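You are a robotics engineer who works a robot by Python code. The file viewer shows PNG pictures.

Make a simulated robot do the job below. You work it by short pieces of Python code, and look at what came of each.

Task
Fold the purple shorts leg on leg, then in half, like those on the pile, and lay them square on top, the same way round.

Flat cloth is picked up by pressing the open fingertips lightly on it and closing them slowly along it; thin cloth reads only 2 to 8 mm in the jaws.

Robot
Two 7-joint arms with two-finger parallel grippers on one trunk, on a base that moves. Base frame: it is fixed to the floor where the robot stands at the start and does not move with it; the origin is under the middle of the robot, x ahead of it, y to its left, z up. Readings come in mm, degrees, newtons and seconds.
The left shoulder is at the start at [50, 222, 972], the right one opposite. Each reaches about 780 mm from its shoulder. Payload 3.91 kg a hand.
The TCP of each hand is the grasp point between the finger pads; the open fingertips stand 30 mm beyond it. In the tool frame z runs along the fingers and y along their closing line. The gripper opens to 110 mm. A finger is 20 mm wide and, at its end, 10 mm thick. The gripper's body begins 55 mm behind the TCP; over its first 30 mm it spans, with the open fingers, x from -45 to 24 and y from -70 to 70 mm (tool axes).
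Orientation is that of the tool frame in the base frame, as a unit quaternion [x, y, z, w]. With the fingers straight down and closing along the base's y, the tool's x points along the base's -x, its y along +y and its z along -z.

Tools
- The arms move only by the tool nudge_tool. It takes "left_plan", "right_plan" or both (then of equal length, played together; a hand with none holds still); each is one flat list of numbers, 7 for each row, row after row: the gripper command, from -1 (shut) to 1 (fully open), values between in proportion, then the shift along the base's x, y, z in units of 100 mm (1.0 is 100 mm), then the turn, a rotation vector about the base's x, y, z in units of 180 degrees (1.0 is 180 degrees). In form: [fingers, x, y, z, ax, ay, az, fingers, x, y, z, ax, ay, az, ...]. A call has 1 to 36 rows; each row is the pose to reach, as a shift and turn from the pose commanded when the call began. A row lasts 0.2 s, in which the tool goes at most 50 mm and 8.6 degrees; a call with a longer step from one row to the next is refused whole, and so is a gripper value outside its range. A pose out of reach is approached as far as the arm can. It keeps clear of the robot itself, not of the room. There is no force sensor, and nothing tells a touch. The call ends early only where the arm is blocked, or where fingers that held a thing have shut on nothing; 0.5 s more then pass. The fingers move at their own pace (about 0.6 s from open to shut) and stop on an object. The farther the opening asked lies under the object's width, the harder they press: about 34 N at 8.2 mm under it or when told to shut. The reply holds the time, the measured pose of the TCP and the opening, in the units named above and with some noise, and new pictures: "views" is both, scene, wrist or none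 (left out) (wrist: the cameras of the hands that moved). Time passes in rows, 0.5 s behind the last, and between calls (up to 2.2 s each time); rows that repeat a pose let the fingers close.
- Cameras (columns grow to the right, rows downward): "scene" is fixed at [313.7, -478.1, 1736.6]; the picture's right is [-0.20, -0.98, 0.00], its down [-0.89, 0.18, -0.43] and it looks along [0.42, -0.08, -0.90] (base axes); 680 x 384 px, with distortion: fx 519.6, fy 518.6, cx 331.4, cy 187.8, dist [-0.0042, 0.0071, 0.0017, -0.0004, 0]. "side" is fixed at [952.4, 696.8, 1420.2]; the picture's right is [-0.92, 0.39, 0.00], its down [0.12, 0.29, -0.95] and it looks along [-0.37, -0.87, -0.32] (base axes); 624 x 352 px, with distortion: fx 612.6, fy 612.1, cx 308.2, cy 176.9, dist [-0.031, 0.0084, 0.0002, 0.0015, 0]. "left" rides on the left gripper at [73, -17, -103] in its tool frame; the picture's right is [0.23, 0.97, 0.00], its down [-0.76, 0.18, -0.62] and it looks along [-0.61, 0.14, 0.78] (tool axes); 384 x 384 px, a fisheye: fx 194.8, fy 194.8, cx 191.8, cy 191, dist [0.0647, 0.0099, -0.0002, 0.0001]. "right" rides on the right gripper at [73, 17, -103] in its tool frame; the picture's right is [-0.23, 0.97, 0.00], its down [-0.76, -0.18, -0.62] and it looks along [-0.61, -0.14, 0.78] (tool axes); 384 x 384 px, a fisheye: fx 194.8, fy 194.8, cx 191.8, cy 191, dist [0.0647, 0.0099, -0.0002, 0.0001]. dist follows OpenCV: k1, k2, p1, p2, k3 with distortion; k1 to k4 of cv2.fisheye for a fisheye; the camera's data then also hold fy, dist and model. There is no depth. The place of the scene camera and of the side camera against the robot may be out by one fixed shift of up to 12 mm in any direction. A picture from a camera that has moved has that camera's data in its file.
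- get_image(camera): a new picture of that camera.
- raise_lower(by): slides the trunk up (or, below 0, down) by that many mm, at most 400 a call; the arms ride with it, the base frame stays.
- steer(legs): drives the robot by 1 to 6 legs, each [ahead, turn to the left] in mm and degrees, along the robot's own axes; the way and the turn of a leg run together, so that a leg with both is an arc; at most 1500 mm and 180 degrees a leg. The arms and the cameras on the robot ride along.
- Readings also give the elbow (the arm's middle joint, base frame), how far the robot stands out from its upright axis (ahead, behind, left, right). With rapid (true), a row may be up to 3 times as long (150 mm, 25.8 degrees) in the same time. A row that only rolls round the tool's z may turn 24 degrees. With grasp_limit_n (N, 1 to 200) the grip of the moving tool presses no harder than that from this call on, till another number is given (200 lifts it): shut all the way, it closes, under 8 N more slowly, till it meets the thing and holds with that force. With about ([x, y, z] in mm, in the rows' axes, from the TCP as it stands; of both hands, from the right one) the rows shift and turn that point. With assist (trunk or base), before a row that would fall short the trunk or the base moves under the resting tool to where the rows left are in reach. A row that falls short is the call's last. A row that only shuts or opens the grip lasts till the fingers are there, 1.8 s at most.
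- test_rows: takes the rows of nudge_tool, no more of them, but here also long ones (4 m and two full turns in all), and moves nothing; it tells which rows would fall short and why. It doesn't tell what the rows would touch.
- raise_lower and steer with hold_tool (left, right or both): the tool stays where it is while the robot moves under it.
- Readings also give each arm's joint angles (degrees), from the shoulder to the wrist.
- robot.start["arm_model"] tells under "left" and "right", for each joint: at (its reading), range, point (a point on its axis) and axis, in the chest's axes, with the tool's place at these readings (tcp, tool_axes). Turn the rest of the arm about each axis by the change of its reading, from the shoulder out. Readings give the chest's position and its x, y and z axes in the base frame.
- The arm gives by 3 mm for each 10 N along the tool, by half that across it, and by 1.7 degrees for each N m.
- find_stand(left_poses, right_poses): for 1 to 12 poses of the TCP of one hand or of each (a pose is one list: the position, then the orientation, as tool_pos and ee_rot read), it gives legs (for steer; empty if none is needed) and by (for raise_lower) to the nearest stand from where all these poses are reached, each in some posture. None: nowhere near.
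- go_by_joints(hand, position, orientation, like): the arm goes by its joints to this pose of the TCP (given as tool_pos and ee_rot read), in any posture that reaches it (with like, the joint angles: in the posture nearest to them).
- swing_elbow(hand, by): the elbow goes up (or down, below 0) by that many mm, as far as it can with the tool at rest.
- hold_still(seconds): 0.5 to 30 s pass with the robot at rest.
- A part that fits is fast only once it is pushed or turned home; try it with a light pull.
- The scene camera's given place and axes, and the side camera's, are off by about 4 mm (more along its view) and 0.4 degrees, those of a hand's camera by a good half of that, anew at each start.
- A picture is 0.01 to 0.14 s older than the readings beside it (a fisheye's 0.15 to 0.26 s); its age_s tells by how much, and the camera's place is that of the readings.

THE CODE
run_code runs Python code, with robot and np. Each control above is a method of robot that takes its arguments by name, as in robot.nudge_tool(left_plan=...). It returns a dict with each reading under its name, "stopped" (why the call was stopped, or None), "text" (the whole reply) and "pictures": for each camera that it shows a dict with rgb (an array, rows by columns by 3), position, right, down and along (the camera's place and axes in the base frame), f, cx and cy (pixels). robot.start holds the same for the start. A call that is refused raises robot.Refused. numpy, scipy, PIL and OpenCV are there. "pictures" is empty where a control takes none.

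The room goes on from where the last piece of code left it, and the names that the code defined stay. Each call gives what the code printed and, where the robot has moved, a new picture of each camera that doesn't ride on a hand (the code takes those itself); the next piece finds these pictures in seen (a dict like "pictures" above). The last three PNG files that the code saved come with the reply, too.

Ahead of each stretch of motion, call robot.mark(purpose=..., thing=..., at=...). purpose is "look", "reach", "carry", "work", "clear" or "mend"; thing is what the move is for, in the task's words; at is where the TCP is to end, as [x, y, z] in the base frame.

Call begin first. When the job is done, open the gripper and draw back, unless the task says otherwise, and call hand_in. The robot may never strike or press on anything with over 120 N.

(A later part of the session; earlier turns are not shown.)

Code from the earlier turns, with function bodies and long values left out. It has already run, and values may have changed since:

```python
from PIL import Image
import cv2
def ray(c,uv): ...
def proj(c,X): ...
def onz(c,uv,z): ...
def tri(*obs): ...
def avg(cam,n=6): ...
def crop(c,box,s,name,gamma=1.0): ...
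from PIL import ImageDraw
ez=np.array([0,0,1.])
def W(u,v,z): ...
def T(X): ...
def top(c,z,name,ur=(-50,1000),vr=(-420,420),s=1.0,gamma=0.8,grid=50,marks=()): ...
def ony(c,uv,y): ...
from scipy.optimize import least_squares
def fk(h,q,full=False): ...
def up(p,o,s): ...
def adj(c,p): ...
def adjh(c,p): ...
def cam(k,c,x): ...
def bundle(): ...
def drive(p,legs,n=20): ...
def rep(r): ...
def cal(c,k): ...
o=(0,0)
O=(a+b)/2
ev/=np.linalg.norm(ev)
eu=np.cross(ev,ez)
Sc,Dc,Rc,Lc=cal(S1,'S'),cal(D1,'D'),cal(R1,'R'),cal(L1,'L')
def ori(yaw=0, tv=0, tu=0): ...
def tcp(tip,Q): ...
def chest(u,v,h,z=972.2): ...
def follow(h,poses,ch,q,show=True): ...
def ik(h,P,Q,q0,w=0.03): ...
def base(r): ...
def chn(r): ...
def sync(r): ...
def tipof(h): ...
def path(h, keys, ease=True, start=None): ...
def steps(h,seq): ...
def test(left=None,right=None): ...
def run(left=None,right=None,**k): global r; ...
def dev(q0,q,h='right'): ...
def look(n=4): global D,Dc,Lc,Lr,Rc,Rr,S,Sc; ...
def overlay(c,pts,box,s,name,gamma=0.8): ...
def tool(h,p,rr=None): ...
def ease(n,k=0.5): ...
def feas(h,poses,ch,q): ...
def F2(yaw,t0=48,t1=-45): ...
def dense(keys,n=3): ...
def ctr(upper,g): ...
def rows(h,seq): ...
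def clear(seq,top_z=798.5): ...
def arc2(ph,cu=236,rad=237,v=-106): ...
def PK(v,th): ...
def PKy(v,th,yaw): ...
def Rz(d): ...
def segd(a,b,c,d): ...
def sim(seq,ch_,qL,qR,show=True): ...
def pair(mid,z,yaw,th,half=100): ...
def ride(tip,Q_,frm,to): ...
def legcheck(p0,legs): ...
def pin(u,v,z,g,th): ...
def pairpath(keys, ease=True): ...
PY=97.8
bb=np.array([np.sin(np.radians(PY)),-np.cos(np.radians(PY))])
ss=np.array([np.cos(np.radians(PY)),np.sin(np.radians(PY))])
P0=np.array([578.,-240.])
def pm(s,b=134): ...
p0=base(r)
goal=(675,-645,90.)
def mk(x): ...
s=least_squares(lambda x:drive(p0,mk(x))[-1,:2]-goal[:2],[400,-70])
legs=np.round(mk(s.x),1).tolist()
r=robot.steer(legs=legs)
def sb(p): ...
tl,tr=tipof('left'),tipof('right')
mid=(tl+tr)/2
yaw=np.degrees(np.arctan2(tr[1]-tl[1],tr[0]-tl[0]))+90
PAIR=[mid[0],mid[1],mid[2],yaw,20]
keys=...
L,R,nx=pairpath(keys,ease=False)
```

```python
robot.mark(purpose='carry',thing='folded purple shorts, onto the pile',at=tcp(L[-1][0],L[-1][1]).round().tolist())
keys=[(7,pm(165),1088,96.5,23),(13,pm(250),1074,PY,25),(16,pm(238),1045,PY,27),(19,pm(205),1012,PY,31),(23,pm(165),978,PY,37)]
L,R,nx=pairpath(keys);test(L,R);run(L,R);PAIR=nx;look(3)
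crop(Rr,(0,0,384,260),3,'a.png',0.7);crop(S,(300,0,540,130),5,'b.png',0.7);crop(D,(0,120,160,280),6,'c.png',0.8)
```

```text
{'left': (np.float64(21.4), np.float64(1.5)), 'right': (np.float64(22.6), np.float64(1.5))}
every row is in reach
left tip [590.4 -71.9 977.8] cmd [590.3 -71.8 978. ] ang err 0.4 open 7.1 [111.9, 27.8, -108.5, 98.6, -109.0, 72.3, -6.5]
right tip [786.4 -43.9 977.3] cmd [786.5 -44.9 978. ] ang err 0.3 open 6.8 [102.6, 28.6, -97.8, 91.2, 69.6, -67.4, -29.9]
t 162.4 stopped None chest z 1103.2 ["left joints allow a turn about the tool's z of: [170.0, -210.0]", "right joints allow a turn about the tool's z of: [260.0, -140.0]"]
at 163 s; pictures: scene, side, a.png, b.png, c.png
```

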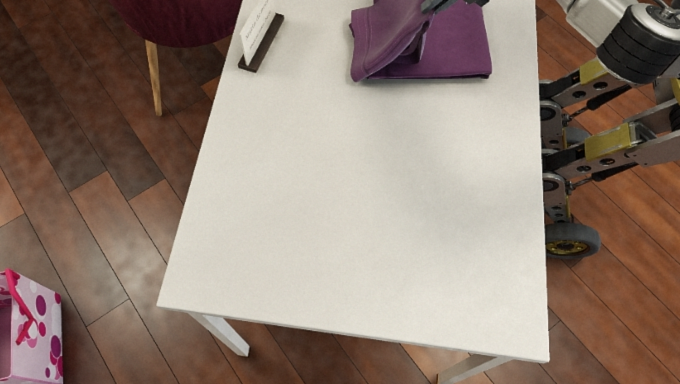

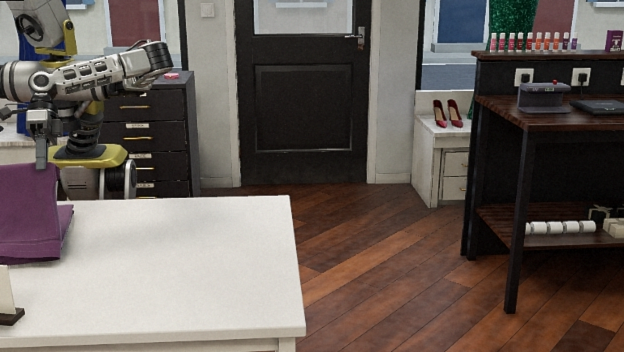

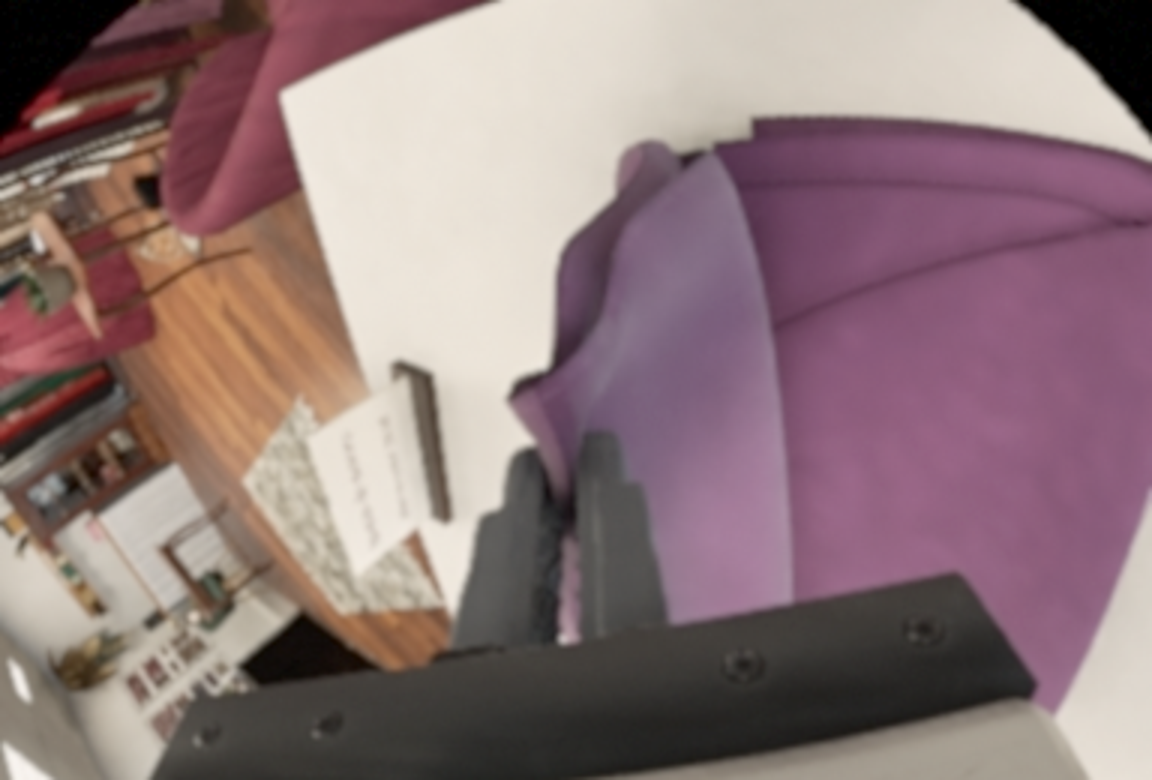

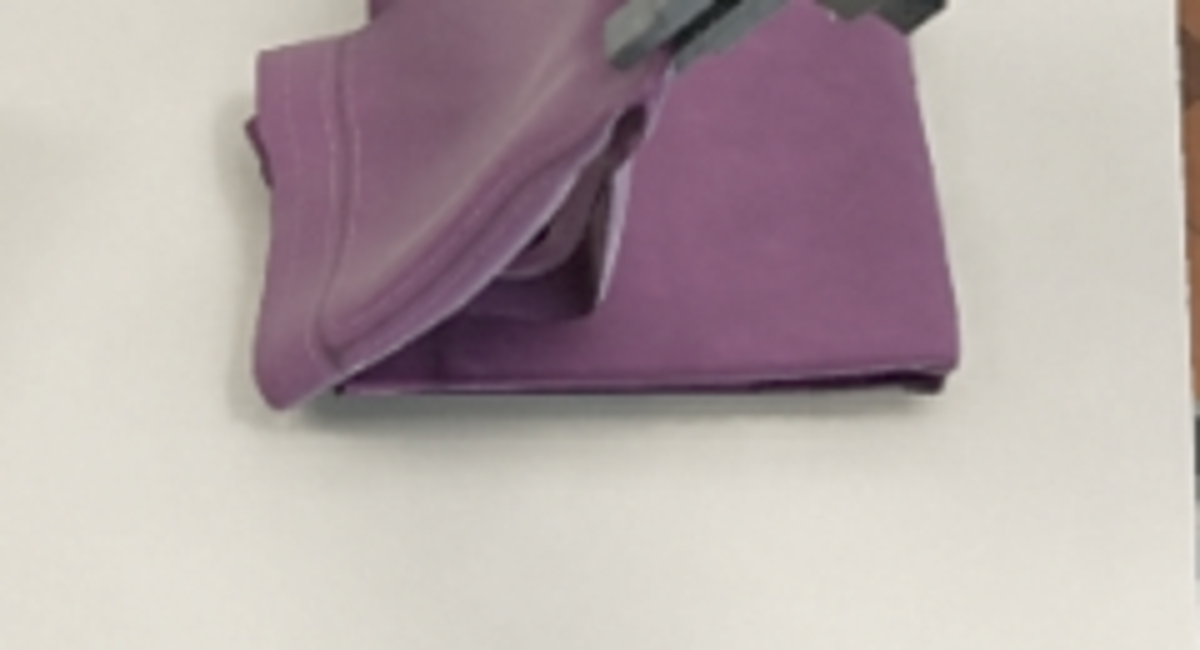

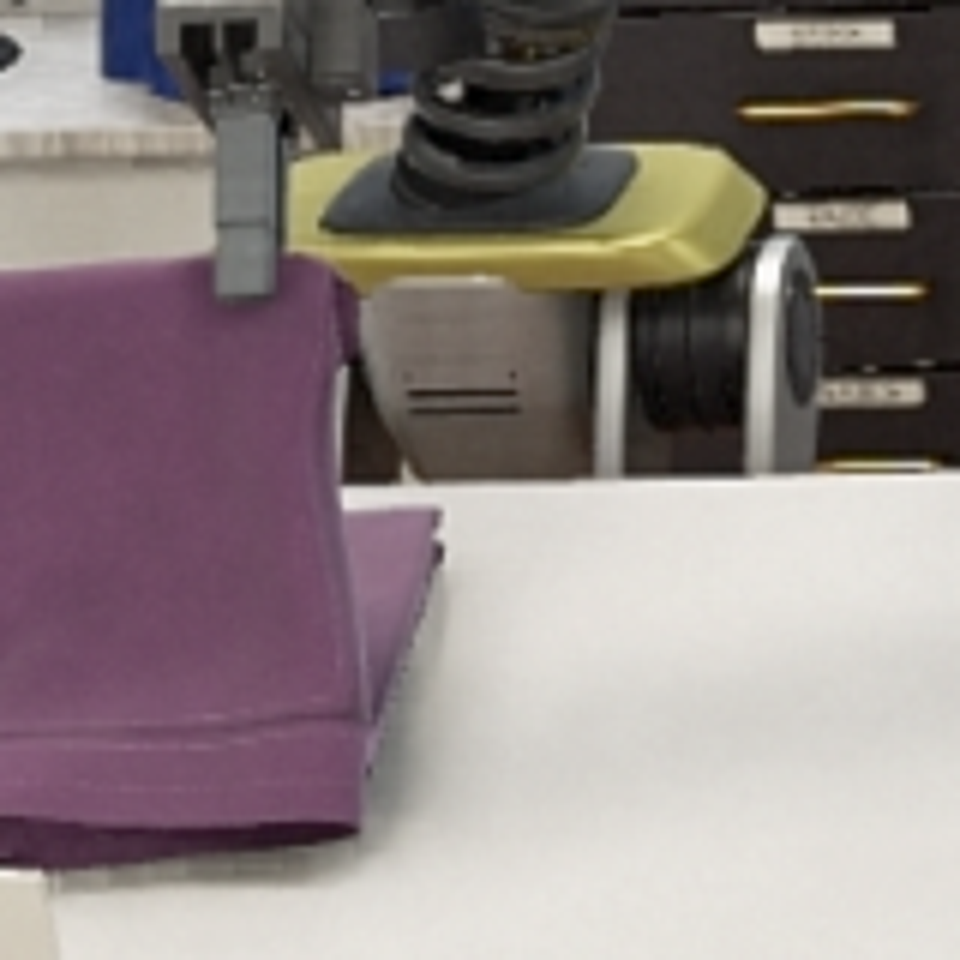

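```python
keys=[(5,pm(112),925,PY,45),(9,pm(68),880,PY,51),(14,pm(36),846,PY,56)]
L,R,nx=pairpath(keys);test(L,R);run(L,R);PAIR=nx;look(4)
crop(Rr,(0,0,384,260),3,'a.png',0.7);crop(S,(320,0,540,110),6,'b.png',0.7);crop(D,(0,150,130,280),8,'c.png',0.8)
```

```text
{'left': (np.float64(21.3), np.float64(1.9)), 'right': (np.float64(21.3), np.float64(1.9))}
every row is in reach
left tip [ 607.8 -199.8  846.3] cmd [ 607.8 -199.6  846. ] ang err 0.3 open 7.1 [95.5, 18.2, -126.0, 127.5, -153.7, 95.1, 41.7]
right tip [ 803.6 -171.   846.1] cmd [ 804.  -172.7  846. ] ang err 0.1 open 6.8 [83.2, 40.8, -113.7, 128.3, 9.0, -74.8, 11.9]
t 165.8 stopped None chest z 1103.1 ["left joints allow a turn about the tool's z of: [240.0, -140.0]", "right joints allow a turn about the tool's z of: [250.0, -220.0]"]
at 166 s; pictures: scene, side, a.png, b.png, c.png
```

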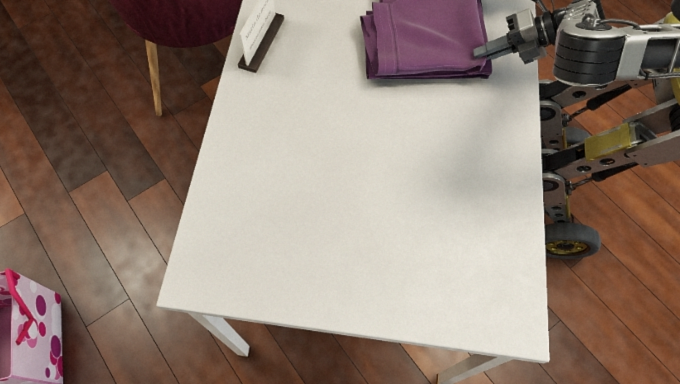

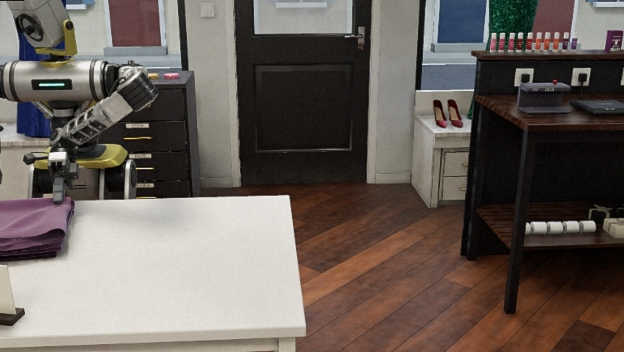

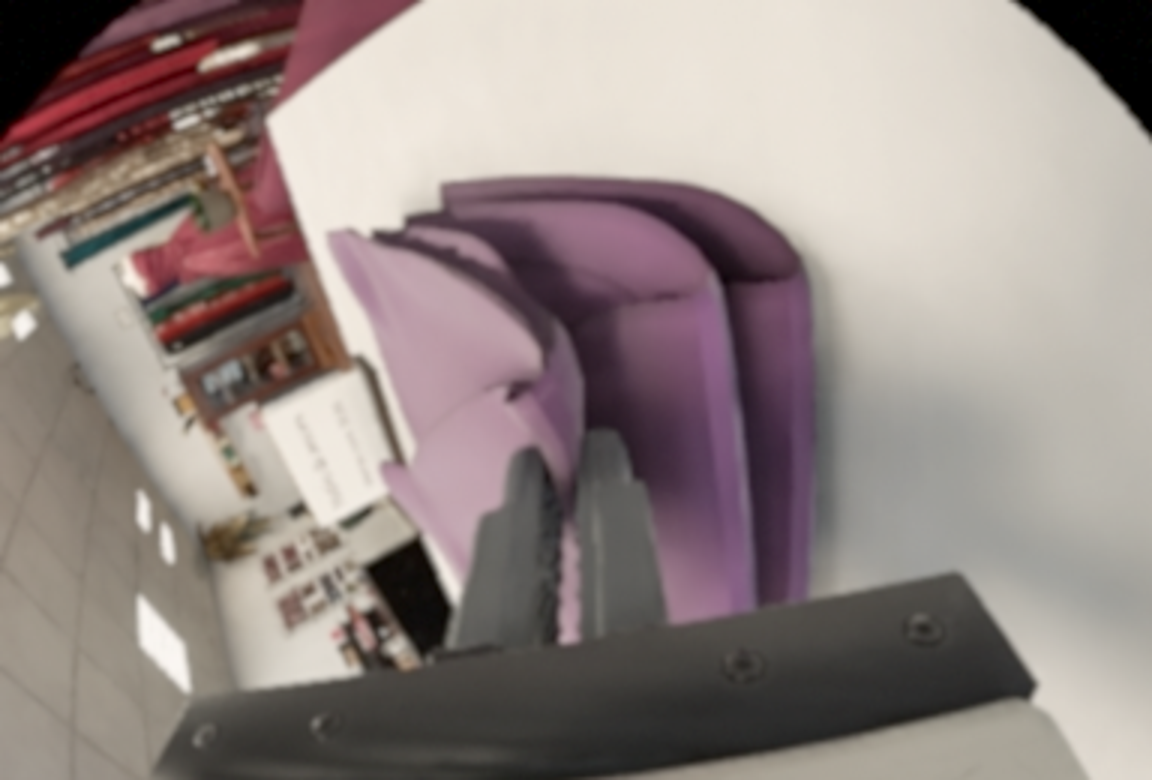

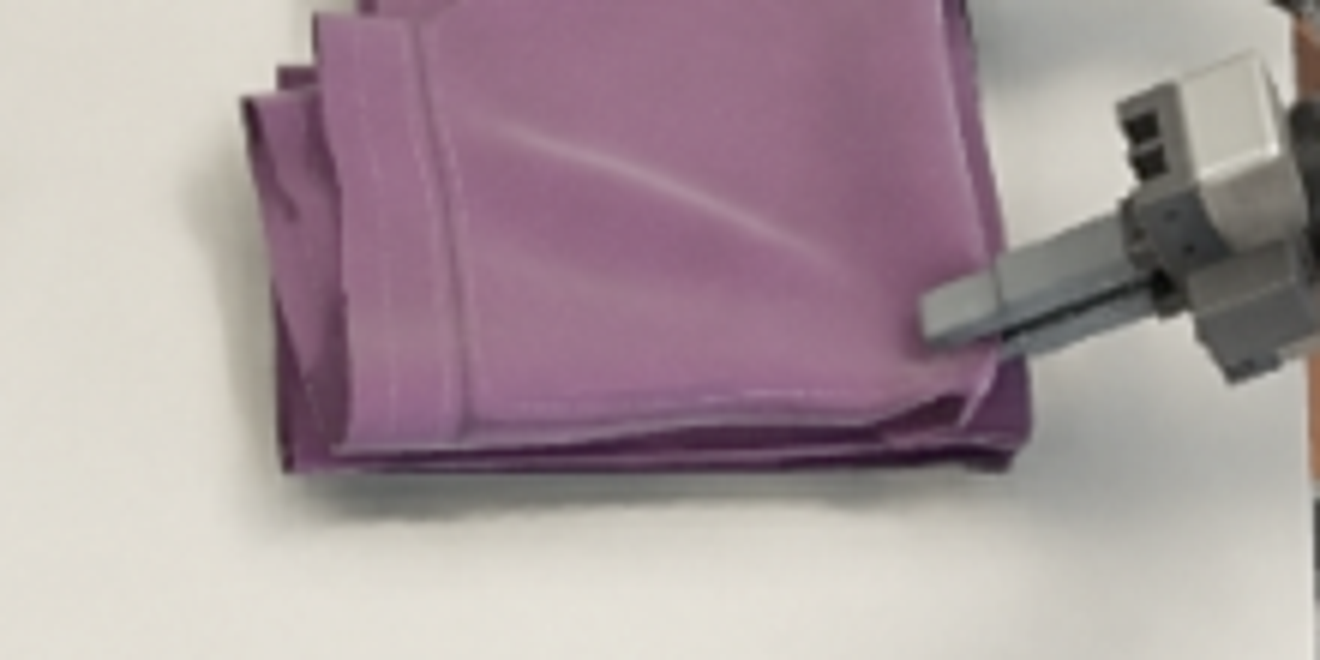

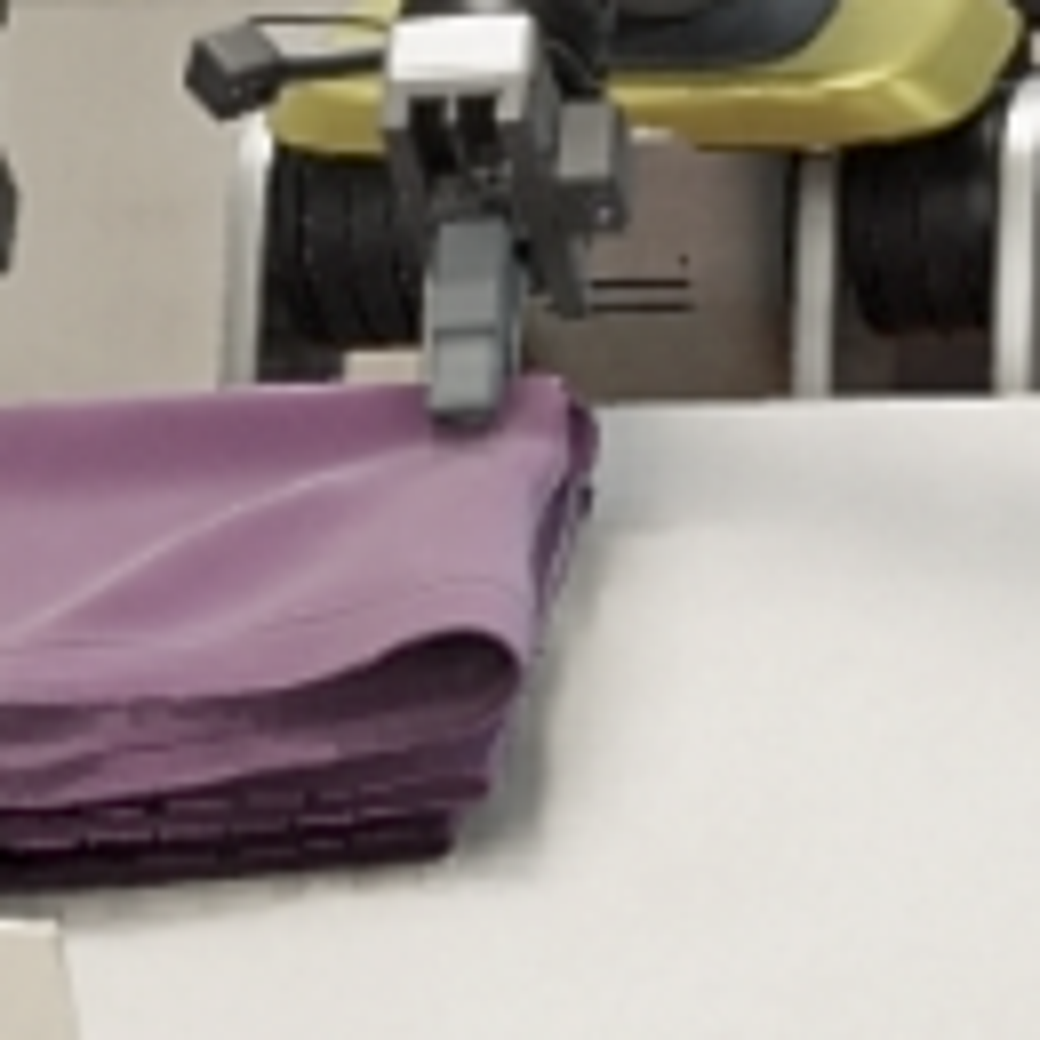

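```python
def topp(c,z,name,s=3,gamma=0.7,sr=(-60,340),br=(-50,350)):
    bs=np.arange(br[1],br[0],-1/s);s_=np.arange(sr[1],sr[0],-1/s);B,S_=np.meshgrid(bs,s_,indexing='ij')
    uv=P0+B[...,None]*bb+S_[...,None]*ss;X=O+uv[...,:1]*eu+uv[...,1:]*ev+z*ez
    p=proj(c,X.reshape(-1,3)).reshape(*B.shape,2).astype(np.float32)
    im=Image.fromarray(cv2.remap((255*(c['rgb']/255.)**gamma).astype(np.uint8),p[...,0],p[...,1],cv2.INTER_CUBIC));d=ImageDraw.Draw(im,'RGBA')
    for k in range(-50,351,50):
        d.line([(0,(br[1]-k)*s),(im.width,(br[1]-k)*s)],fill=(0,255,255,60));d.text((2,(br[1]-k)*s),str(k),fill=(255,0,0,255))
        d.line([((sr[1]-k)*s,0),((sr[1]-k)*s,im.height)],fill=(0,255,255,60));d.text(((sr[1]-k)*s+2,2),str(k),fill=(255,0,0,255))
    out=[(0,2),(268,-3),(269,186),(232,190),(203,208),(202,282),(190,303),(40,287),(0,276),(0,2)]
    d.line([((sr[1]-a)*s,(br[1]-b)*s) for a,b in out],fill=(255,255,0,200));im.save(name)
topp(Sc,840,'a.png',s=2.5);crop(Lr,(0,0,384,260),3,'b.png',0.7)
for n,px,z in (('top band outer',(318,14),838),('top band centre',(345,440),845),('inner band outer',(240,98),830)):
    print(n,sb(T(onz(Sc,[up(px,(320,0),6)],z))))
for n,px,z in (('inner leg hem',(330,235),838),('outer leg hem',(374,237),822),('pile hem',(407,216),816)):
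    print(n,sb(T(onz(Rc,[up(px,o,3)],z))))
```

```text
top band outer [[251. 196.]]
top band centre [[249. -11.]]
inner band outer [[281. 162.]]
inner leg hem [[255. 306.]]
outer leg hem [[231. 297.]]
pile hem [[189. 302.]]
at 166 s; pictures: a.png, b.png
```

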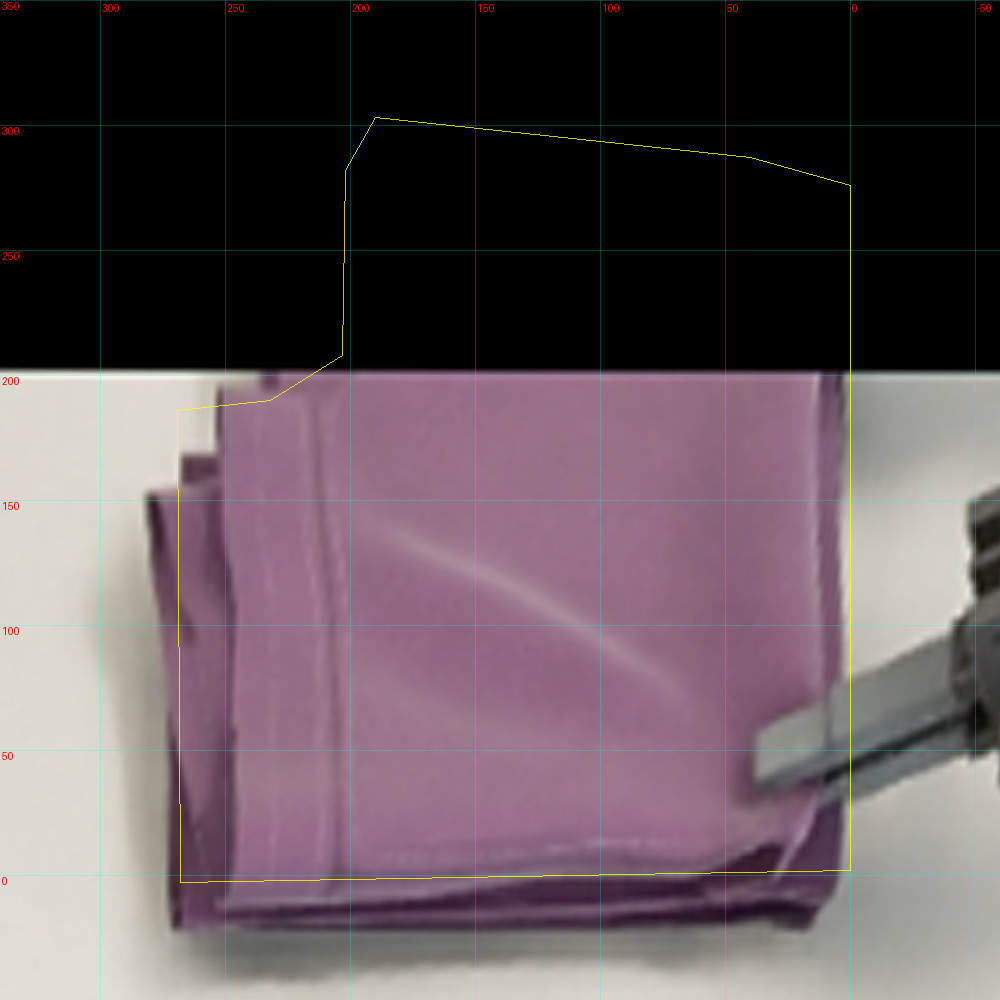

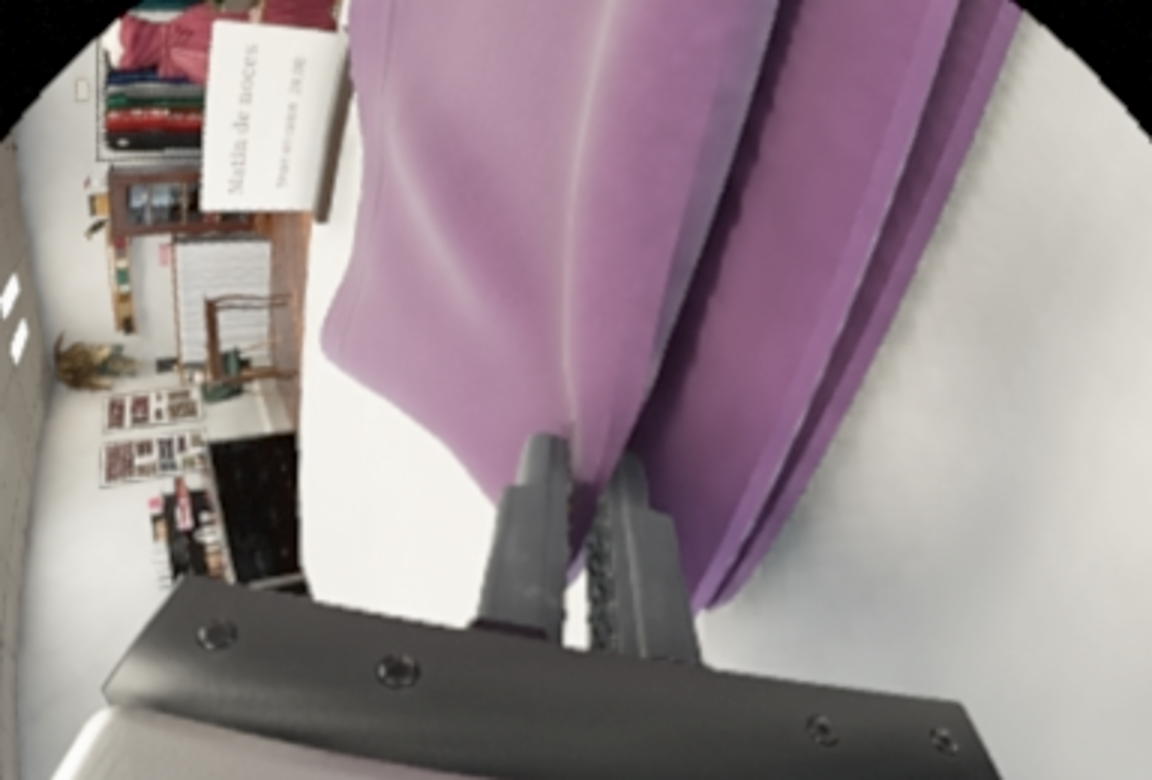

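```python
L,R,nx=pairpath([(5,pm(23),843,PY,58)]);test(L,R);run(L,R);PAIR=nx;look(4)
topp(Sc,838,'a.png',s=2.5);crop(Rr,(60,30,330,230),4,'b.png',0.7)
```

```text
{'left': (np.float64(3.4), np.float64(0.5)), 'right': (np.float64(3.4), np.float64(0.5))}
every row is in reach
left tip [ 609.3 -211.1  844.3] cmd [ 609.6 -212.5  843. ] ang err 0.3 open 7.1 [93.8, 16.3, -127.2, 128.8, -156.2, 99.5, 44.4]
right tip [ 805.4 -184.3  842.2] cmd [ 805.7 -185.6  843. ] ang err 0.4 open 6.8 [80.6, 41.2, -114.9, 130.5, 3.3, -77.9, 14.1]
t 167.1 stopped None chest z 1103.1 ["left joints allow a turn about the tool's z of: [240.0, -140.0]", "right joints allow a turn about the tool's z of: [250.0, -220.0]"]
at 167 s; pictures: scene, side, a.png, b.png
```

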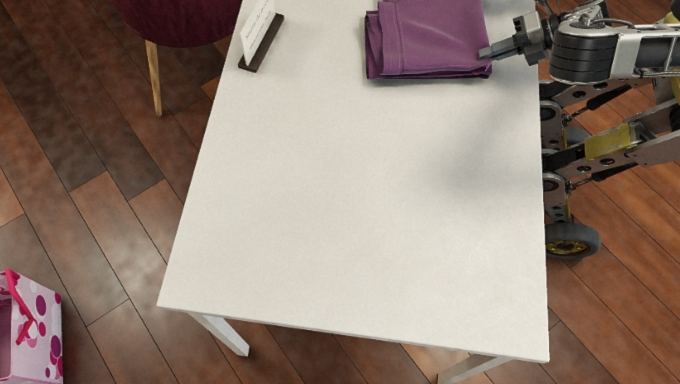

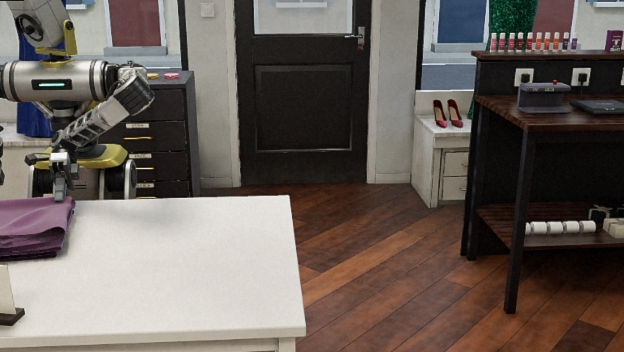

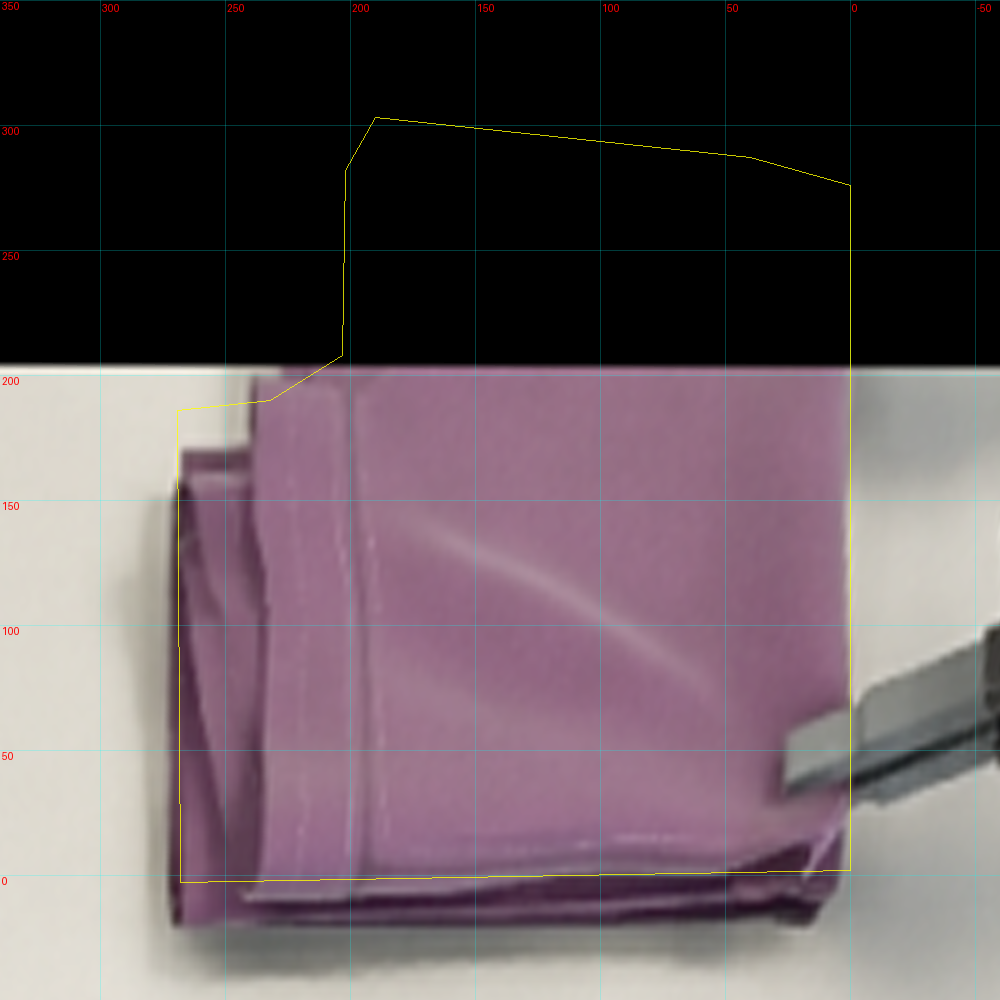

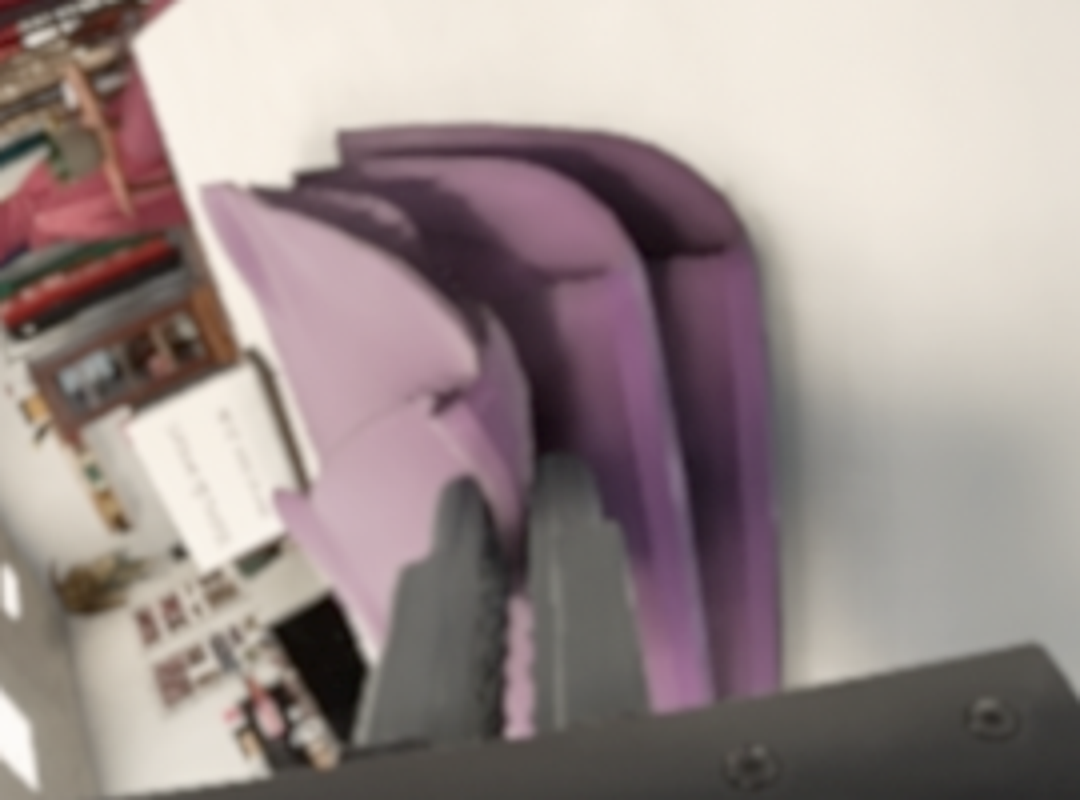

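```python
robot.mark(purpose='clear',thing='folded purple shorts on the pile',at=tcp((*(P0+36*bb-50*ss),930),Rz(PY)@ori(0,0,35)).round().tolist())
keys=[(2,pm(27),850,PY,58),(6,pm(-8),853,PY,55),(9,pm(-26),875,PY,46),(14,pm(-30),950,PY,26)]
L,R,nx=pairpath(keys,ease=False)
gs=[16,24,24,24,24,24,30,36,42,48,54,60,66,70]
L=[(t,Q_,g) for (t,Q_,_),g in zip(L,gs)];R=[(t,Q_,g) for (t,Q_,_),g in zip(R,gs)]
test(L,R)
```

```text
{'left': (np.float64(20.1), np.float64(4.5)), 'right': (np.float64(20.1), np.float64(4.5))}
every row is in reach
at 167 s; pictures: scene, side
```

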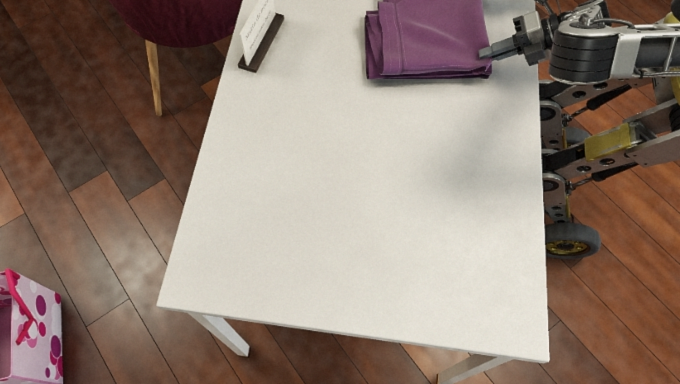

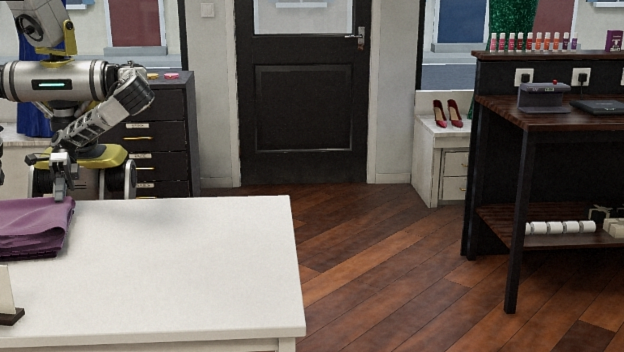

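```python
print(np.array(L).reshape(-1,7).round(2)); print(np.array(R).reshape(-1,7).round(2))
run(L,R); PAIR=nx
look()
topp(Sc,838,'a.png',s=2.5)
```

```text
Traceback (most recent call last):
  File "code76", line 1, in <module>
    print(np.array(L).reshape(-1,7).round(2)); print(np.array(R).reshape(-1,7).round(2))
          ~~~~~~~~^^^
ValueError: setting an array element with a sequence. The requested array has an inhomogeneous shape after 2 dimensions. The detected shape was (14, 3) + inhomogeneous part.
at 167 s; pictures: none, as the robot has not moved
```

```python
for a,b in zip(L,R): print(np.round(a[0],1),a[2],np.round(b[0],1),b[2])
run(L,R); PAIR=nx
look()
topp(Sc,838,'a.png',s=2.5)
```

```text
[ 609.1 -209.1  847.3] 16 [ 805.3 -182.2  847.3] 16
[ 609.  -208.5  850. ] 24 [ 805.2 -181.6  850. ] 24
[ 609.6 -212.6  851. ] 24 [ 805.7 -185.7  851. ] 24
[ 610.9 -222.3  851.5] 24 [ 807.1 -195.5  851.5] 24
[ 612.5 -233.8  852. ] 24 [ 808.6 -207.   852. ] 24
[ 613.8 -243.2  853. ] 24 [ 809.9 -216.3  853. ] 24
[ 614.8 -250.6  857.2] 30 [ 810.9 -223.7  857.2] 30
[ 615.7 -257.3  865.4] 36 [ 811.9 -230.4  865.4] 36
[ 616.2 -261.   875. ] 42 [ 812.4 -234.1  875. ] 42
[ 616.4 -262.4  885.8] 48 [ 812.6 -235.5  885.8] 48
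[ 616.5 -263.5  898.8] 54 [ 812.7 -236.6  898.8] 54
[ 616.7 -264.3  913.9] 60 [ 812.8 -237.4  913.9] 60
[ 616.7 -264.8  931.1] 66 [ 812.9 -237.9  931.1] 66
[ 616.7 -265.   950. ] 70 [ 812.9 -238.1  950. ] 70
left tip [ 616.4 -265.5  950.6] cmd [ 616.7 -265.   950. ] ang err 0.3 open 69.8 [107.7, 29.7, -96.2, 130.6, -101.2, 90.8, 19.2]
right tip [ 812.6 -236.6  950.2] cmd [ 812.9 -238.1  950. ] ang err 0.1 open 70.1 [104.7, 43.8, -95.2, 130.5, 75.7, -81.8, -10.3]
t 170.5 stopped None chest z 1102.9 ["left joints allow a turn about the tool's z of: [190.0, -160.0]", "right joints allow a turn about the tool's z of: [190.0, -160.0]"]
at 171 s; pictures: scene, side, a.png
```

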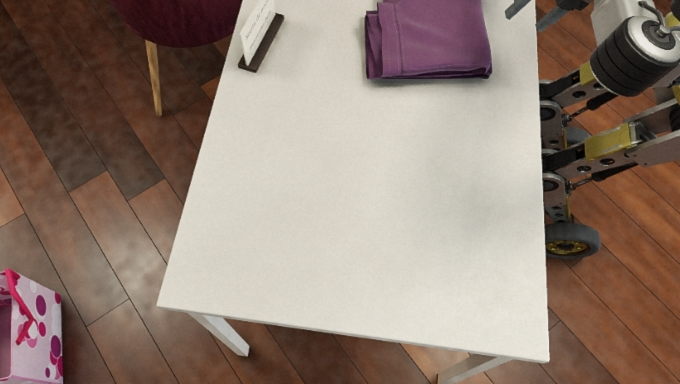

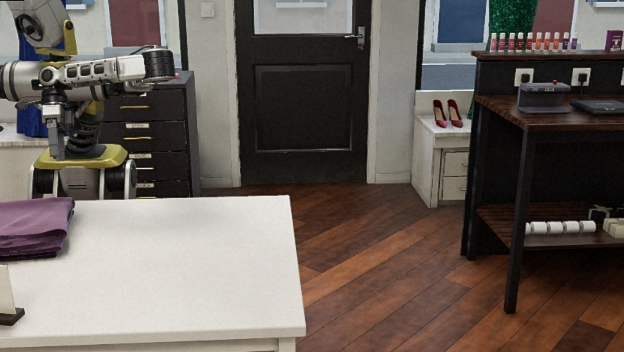

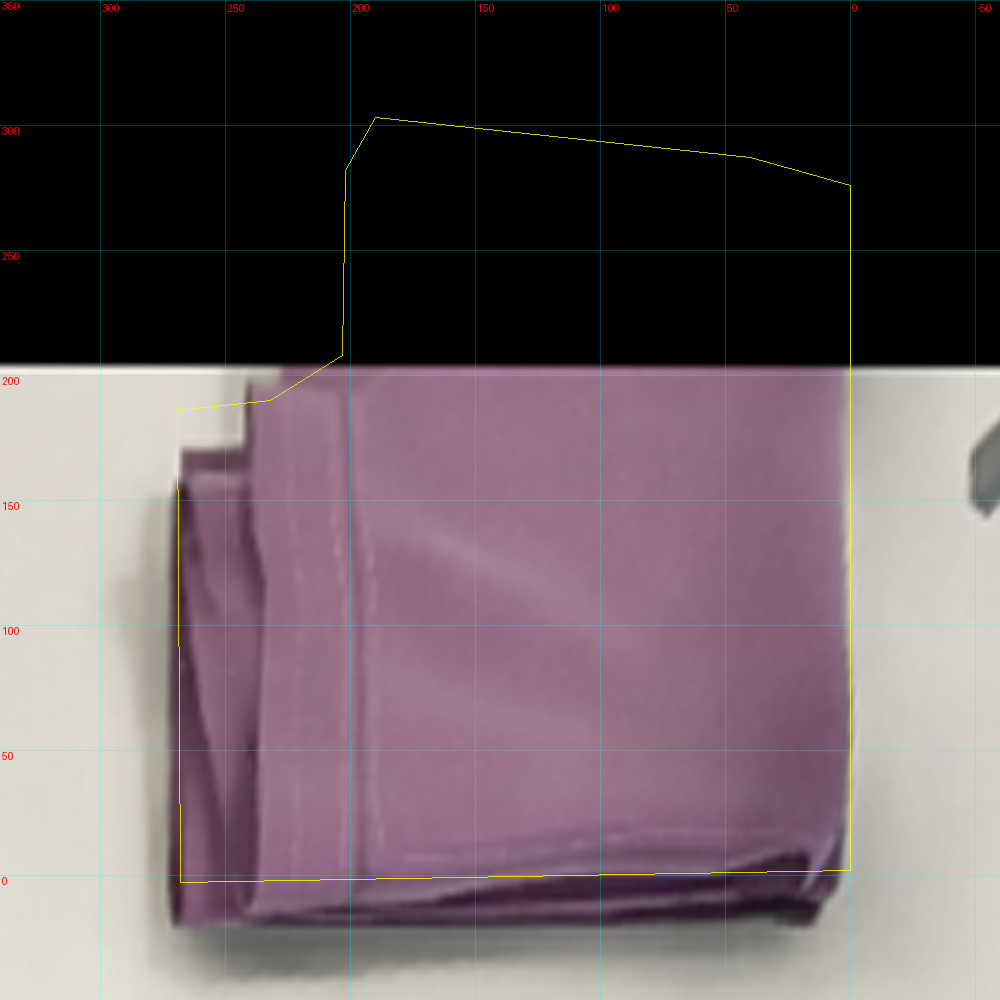

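```python
crop(Rr,(0,0,384,384),2.5,'a.png')
crop(Lr,(0,0,384,384),2.5,'b.png')
crop(D,(0,150,130,280),7,'c.png')
```

```text
Traceback (most recent call last):
  File "code78", line 1, in <module>
    crop(Rr,(0,0,384,384),2.5,'a.png')
    ~~~~^^^^^^^^^^^^^^^^^^^^^^^^^^^^^^
  File "code2", line 35, in crop
    im=Image.fromarray((255*(c['rgb']/255.)**gamma).astype(np.uint8)).crop(box);im=im.resize((im.width*s,im.height*s),Image.BICUBIC);im.save(name)
                                                                                   ~~~~~~~~~^^^^^^^^^^^^^^^^^^^^^^^^^^^^^^^^^^^^^^^^
TypeError: 'float' object cannot be interpreted as an integer
at 171 s; pictures: none, as the robot has not moved
```

```python
crop(Rr,(0,0,384,384),3,'a.png')
crop(Lr,(0,0,384,384),3,'b.png')
crop(D,(0,150,130,280),7,'c.png')
```

```text
at 171 s; pictures: a.png, b.png, c.png
```

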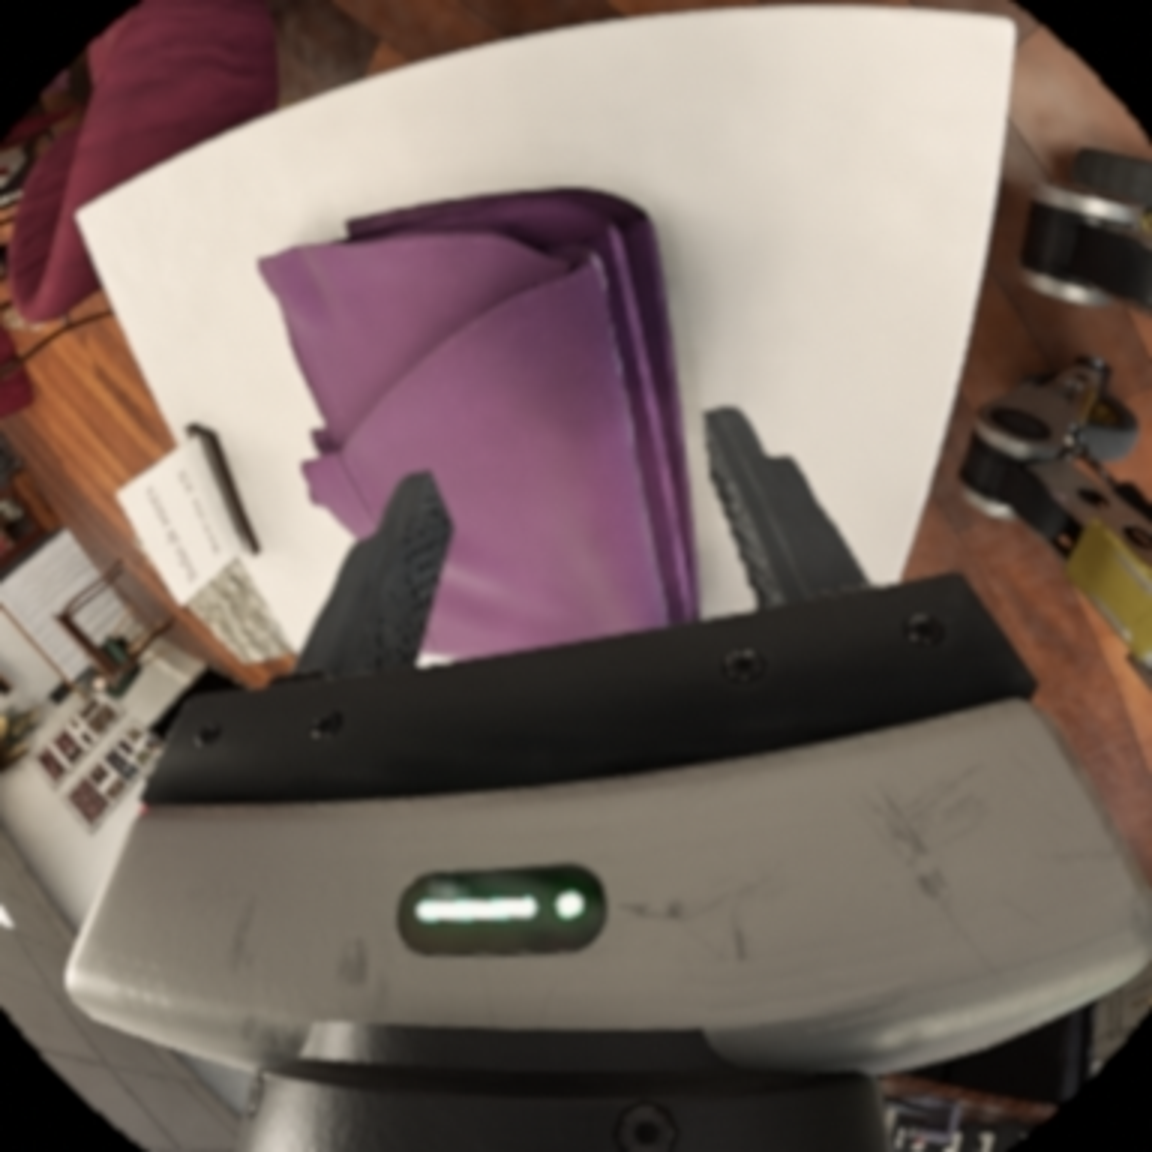

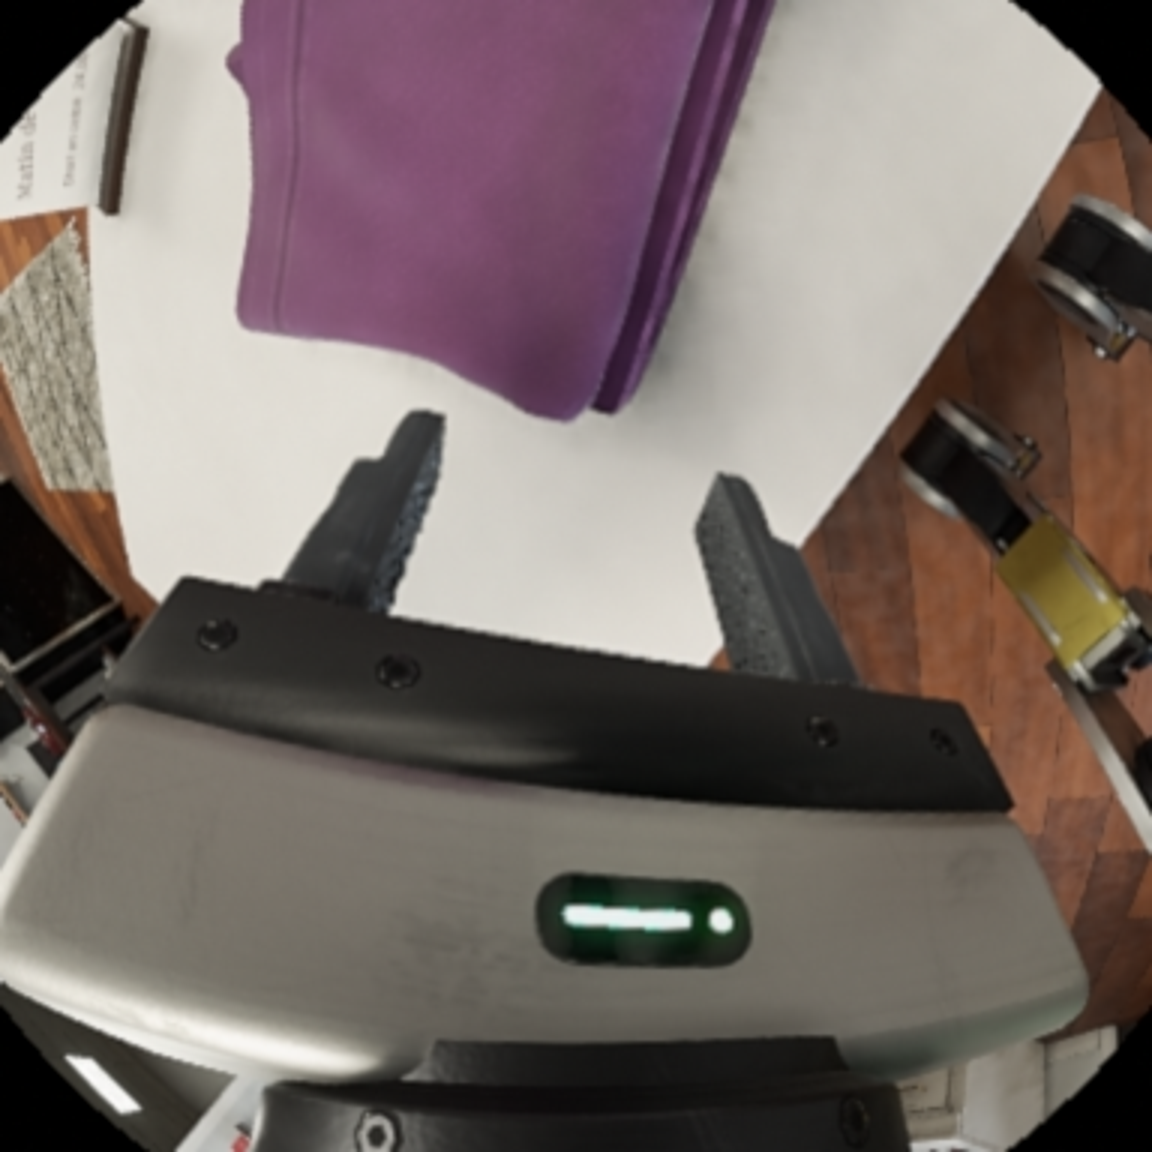

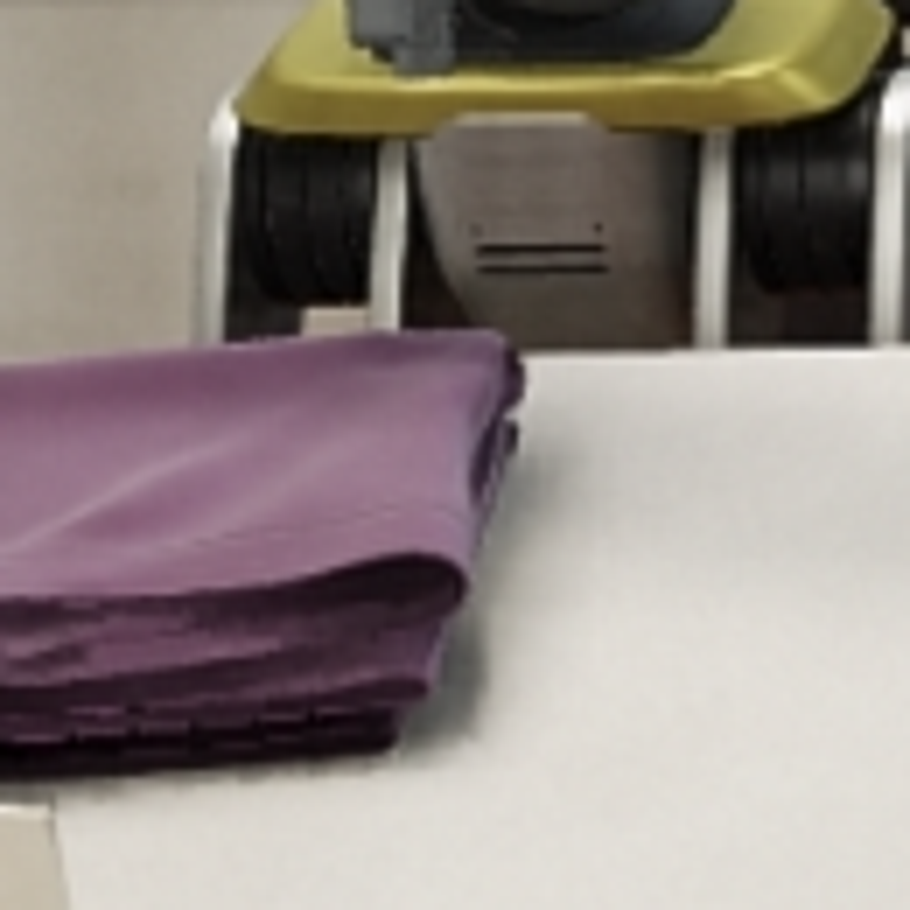

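```python
import inspect
topp(Rc,838,'a.png',s=2.5)
topp(Lc,838,'b.png',s=2.5)
crop(S,(340,0,540,110),6,'c.png',0.8)
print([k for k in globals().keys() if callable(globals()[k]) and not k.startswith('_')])
for n in ['Rc','Lc','Sc','Dc']:
    print(n,np.round(globals()[n]['position'],1))
```

```text
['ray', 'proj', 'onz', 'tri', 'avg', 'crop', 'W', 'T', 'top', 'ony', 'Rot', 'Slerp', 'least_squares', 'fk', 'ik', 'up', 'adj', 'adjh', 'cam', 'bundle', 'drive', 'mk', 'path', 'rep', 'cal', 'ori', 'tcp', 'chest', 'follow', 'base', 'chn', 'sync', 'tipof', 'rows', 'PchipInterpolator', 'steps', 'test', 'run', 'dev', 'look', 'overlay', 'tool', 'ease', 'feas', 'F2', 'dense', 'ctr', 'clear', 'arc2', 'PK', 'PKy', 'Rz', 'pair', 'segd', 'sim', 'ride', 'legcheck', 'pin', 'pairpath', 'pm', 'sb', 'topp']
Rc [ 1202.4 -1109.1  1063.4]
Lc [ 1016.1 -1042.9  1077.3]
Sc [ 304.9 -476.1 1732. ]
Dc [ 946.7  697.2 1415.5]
at 171 s; pictures: a.png, b.png, c.png
```

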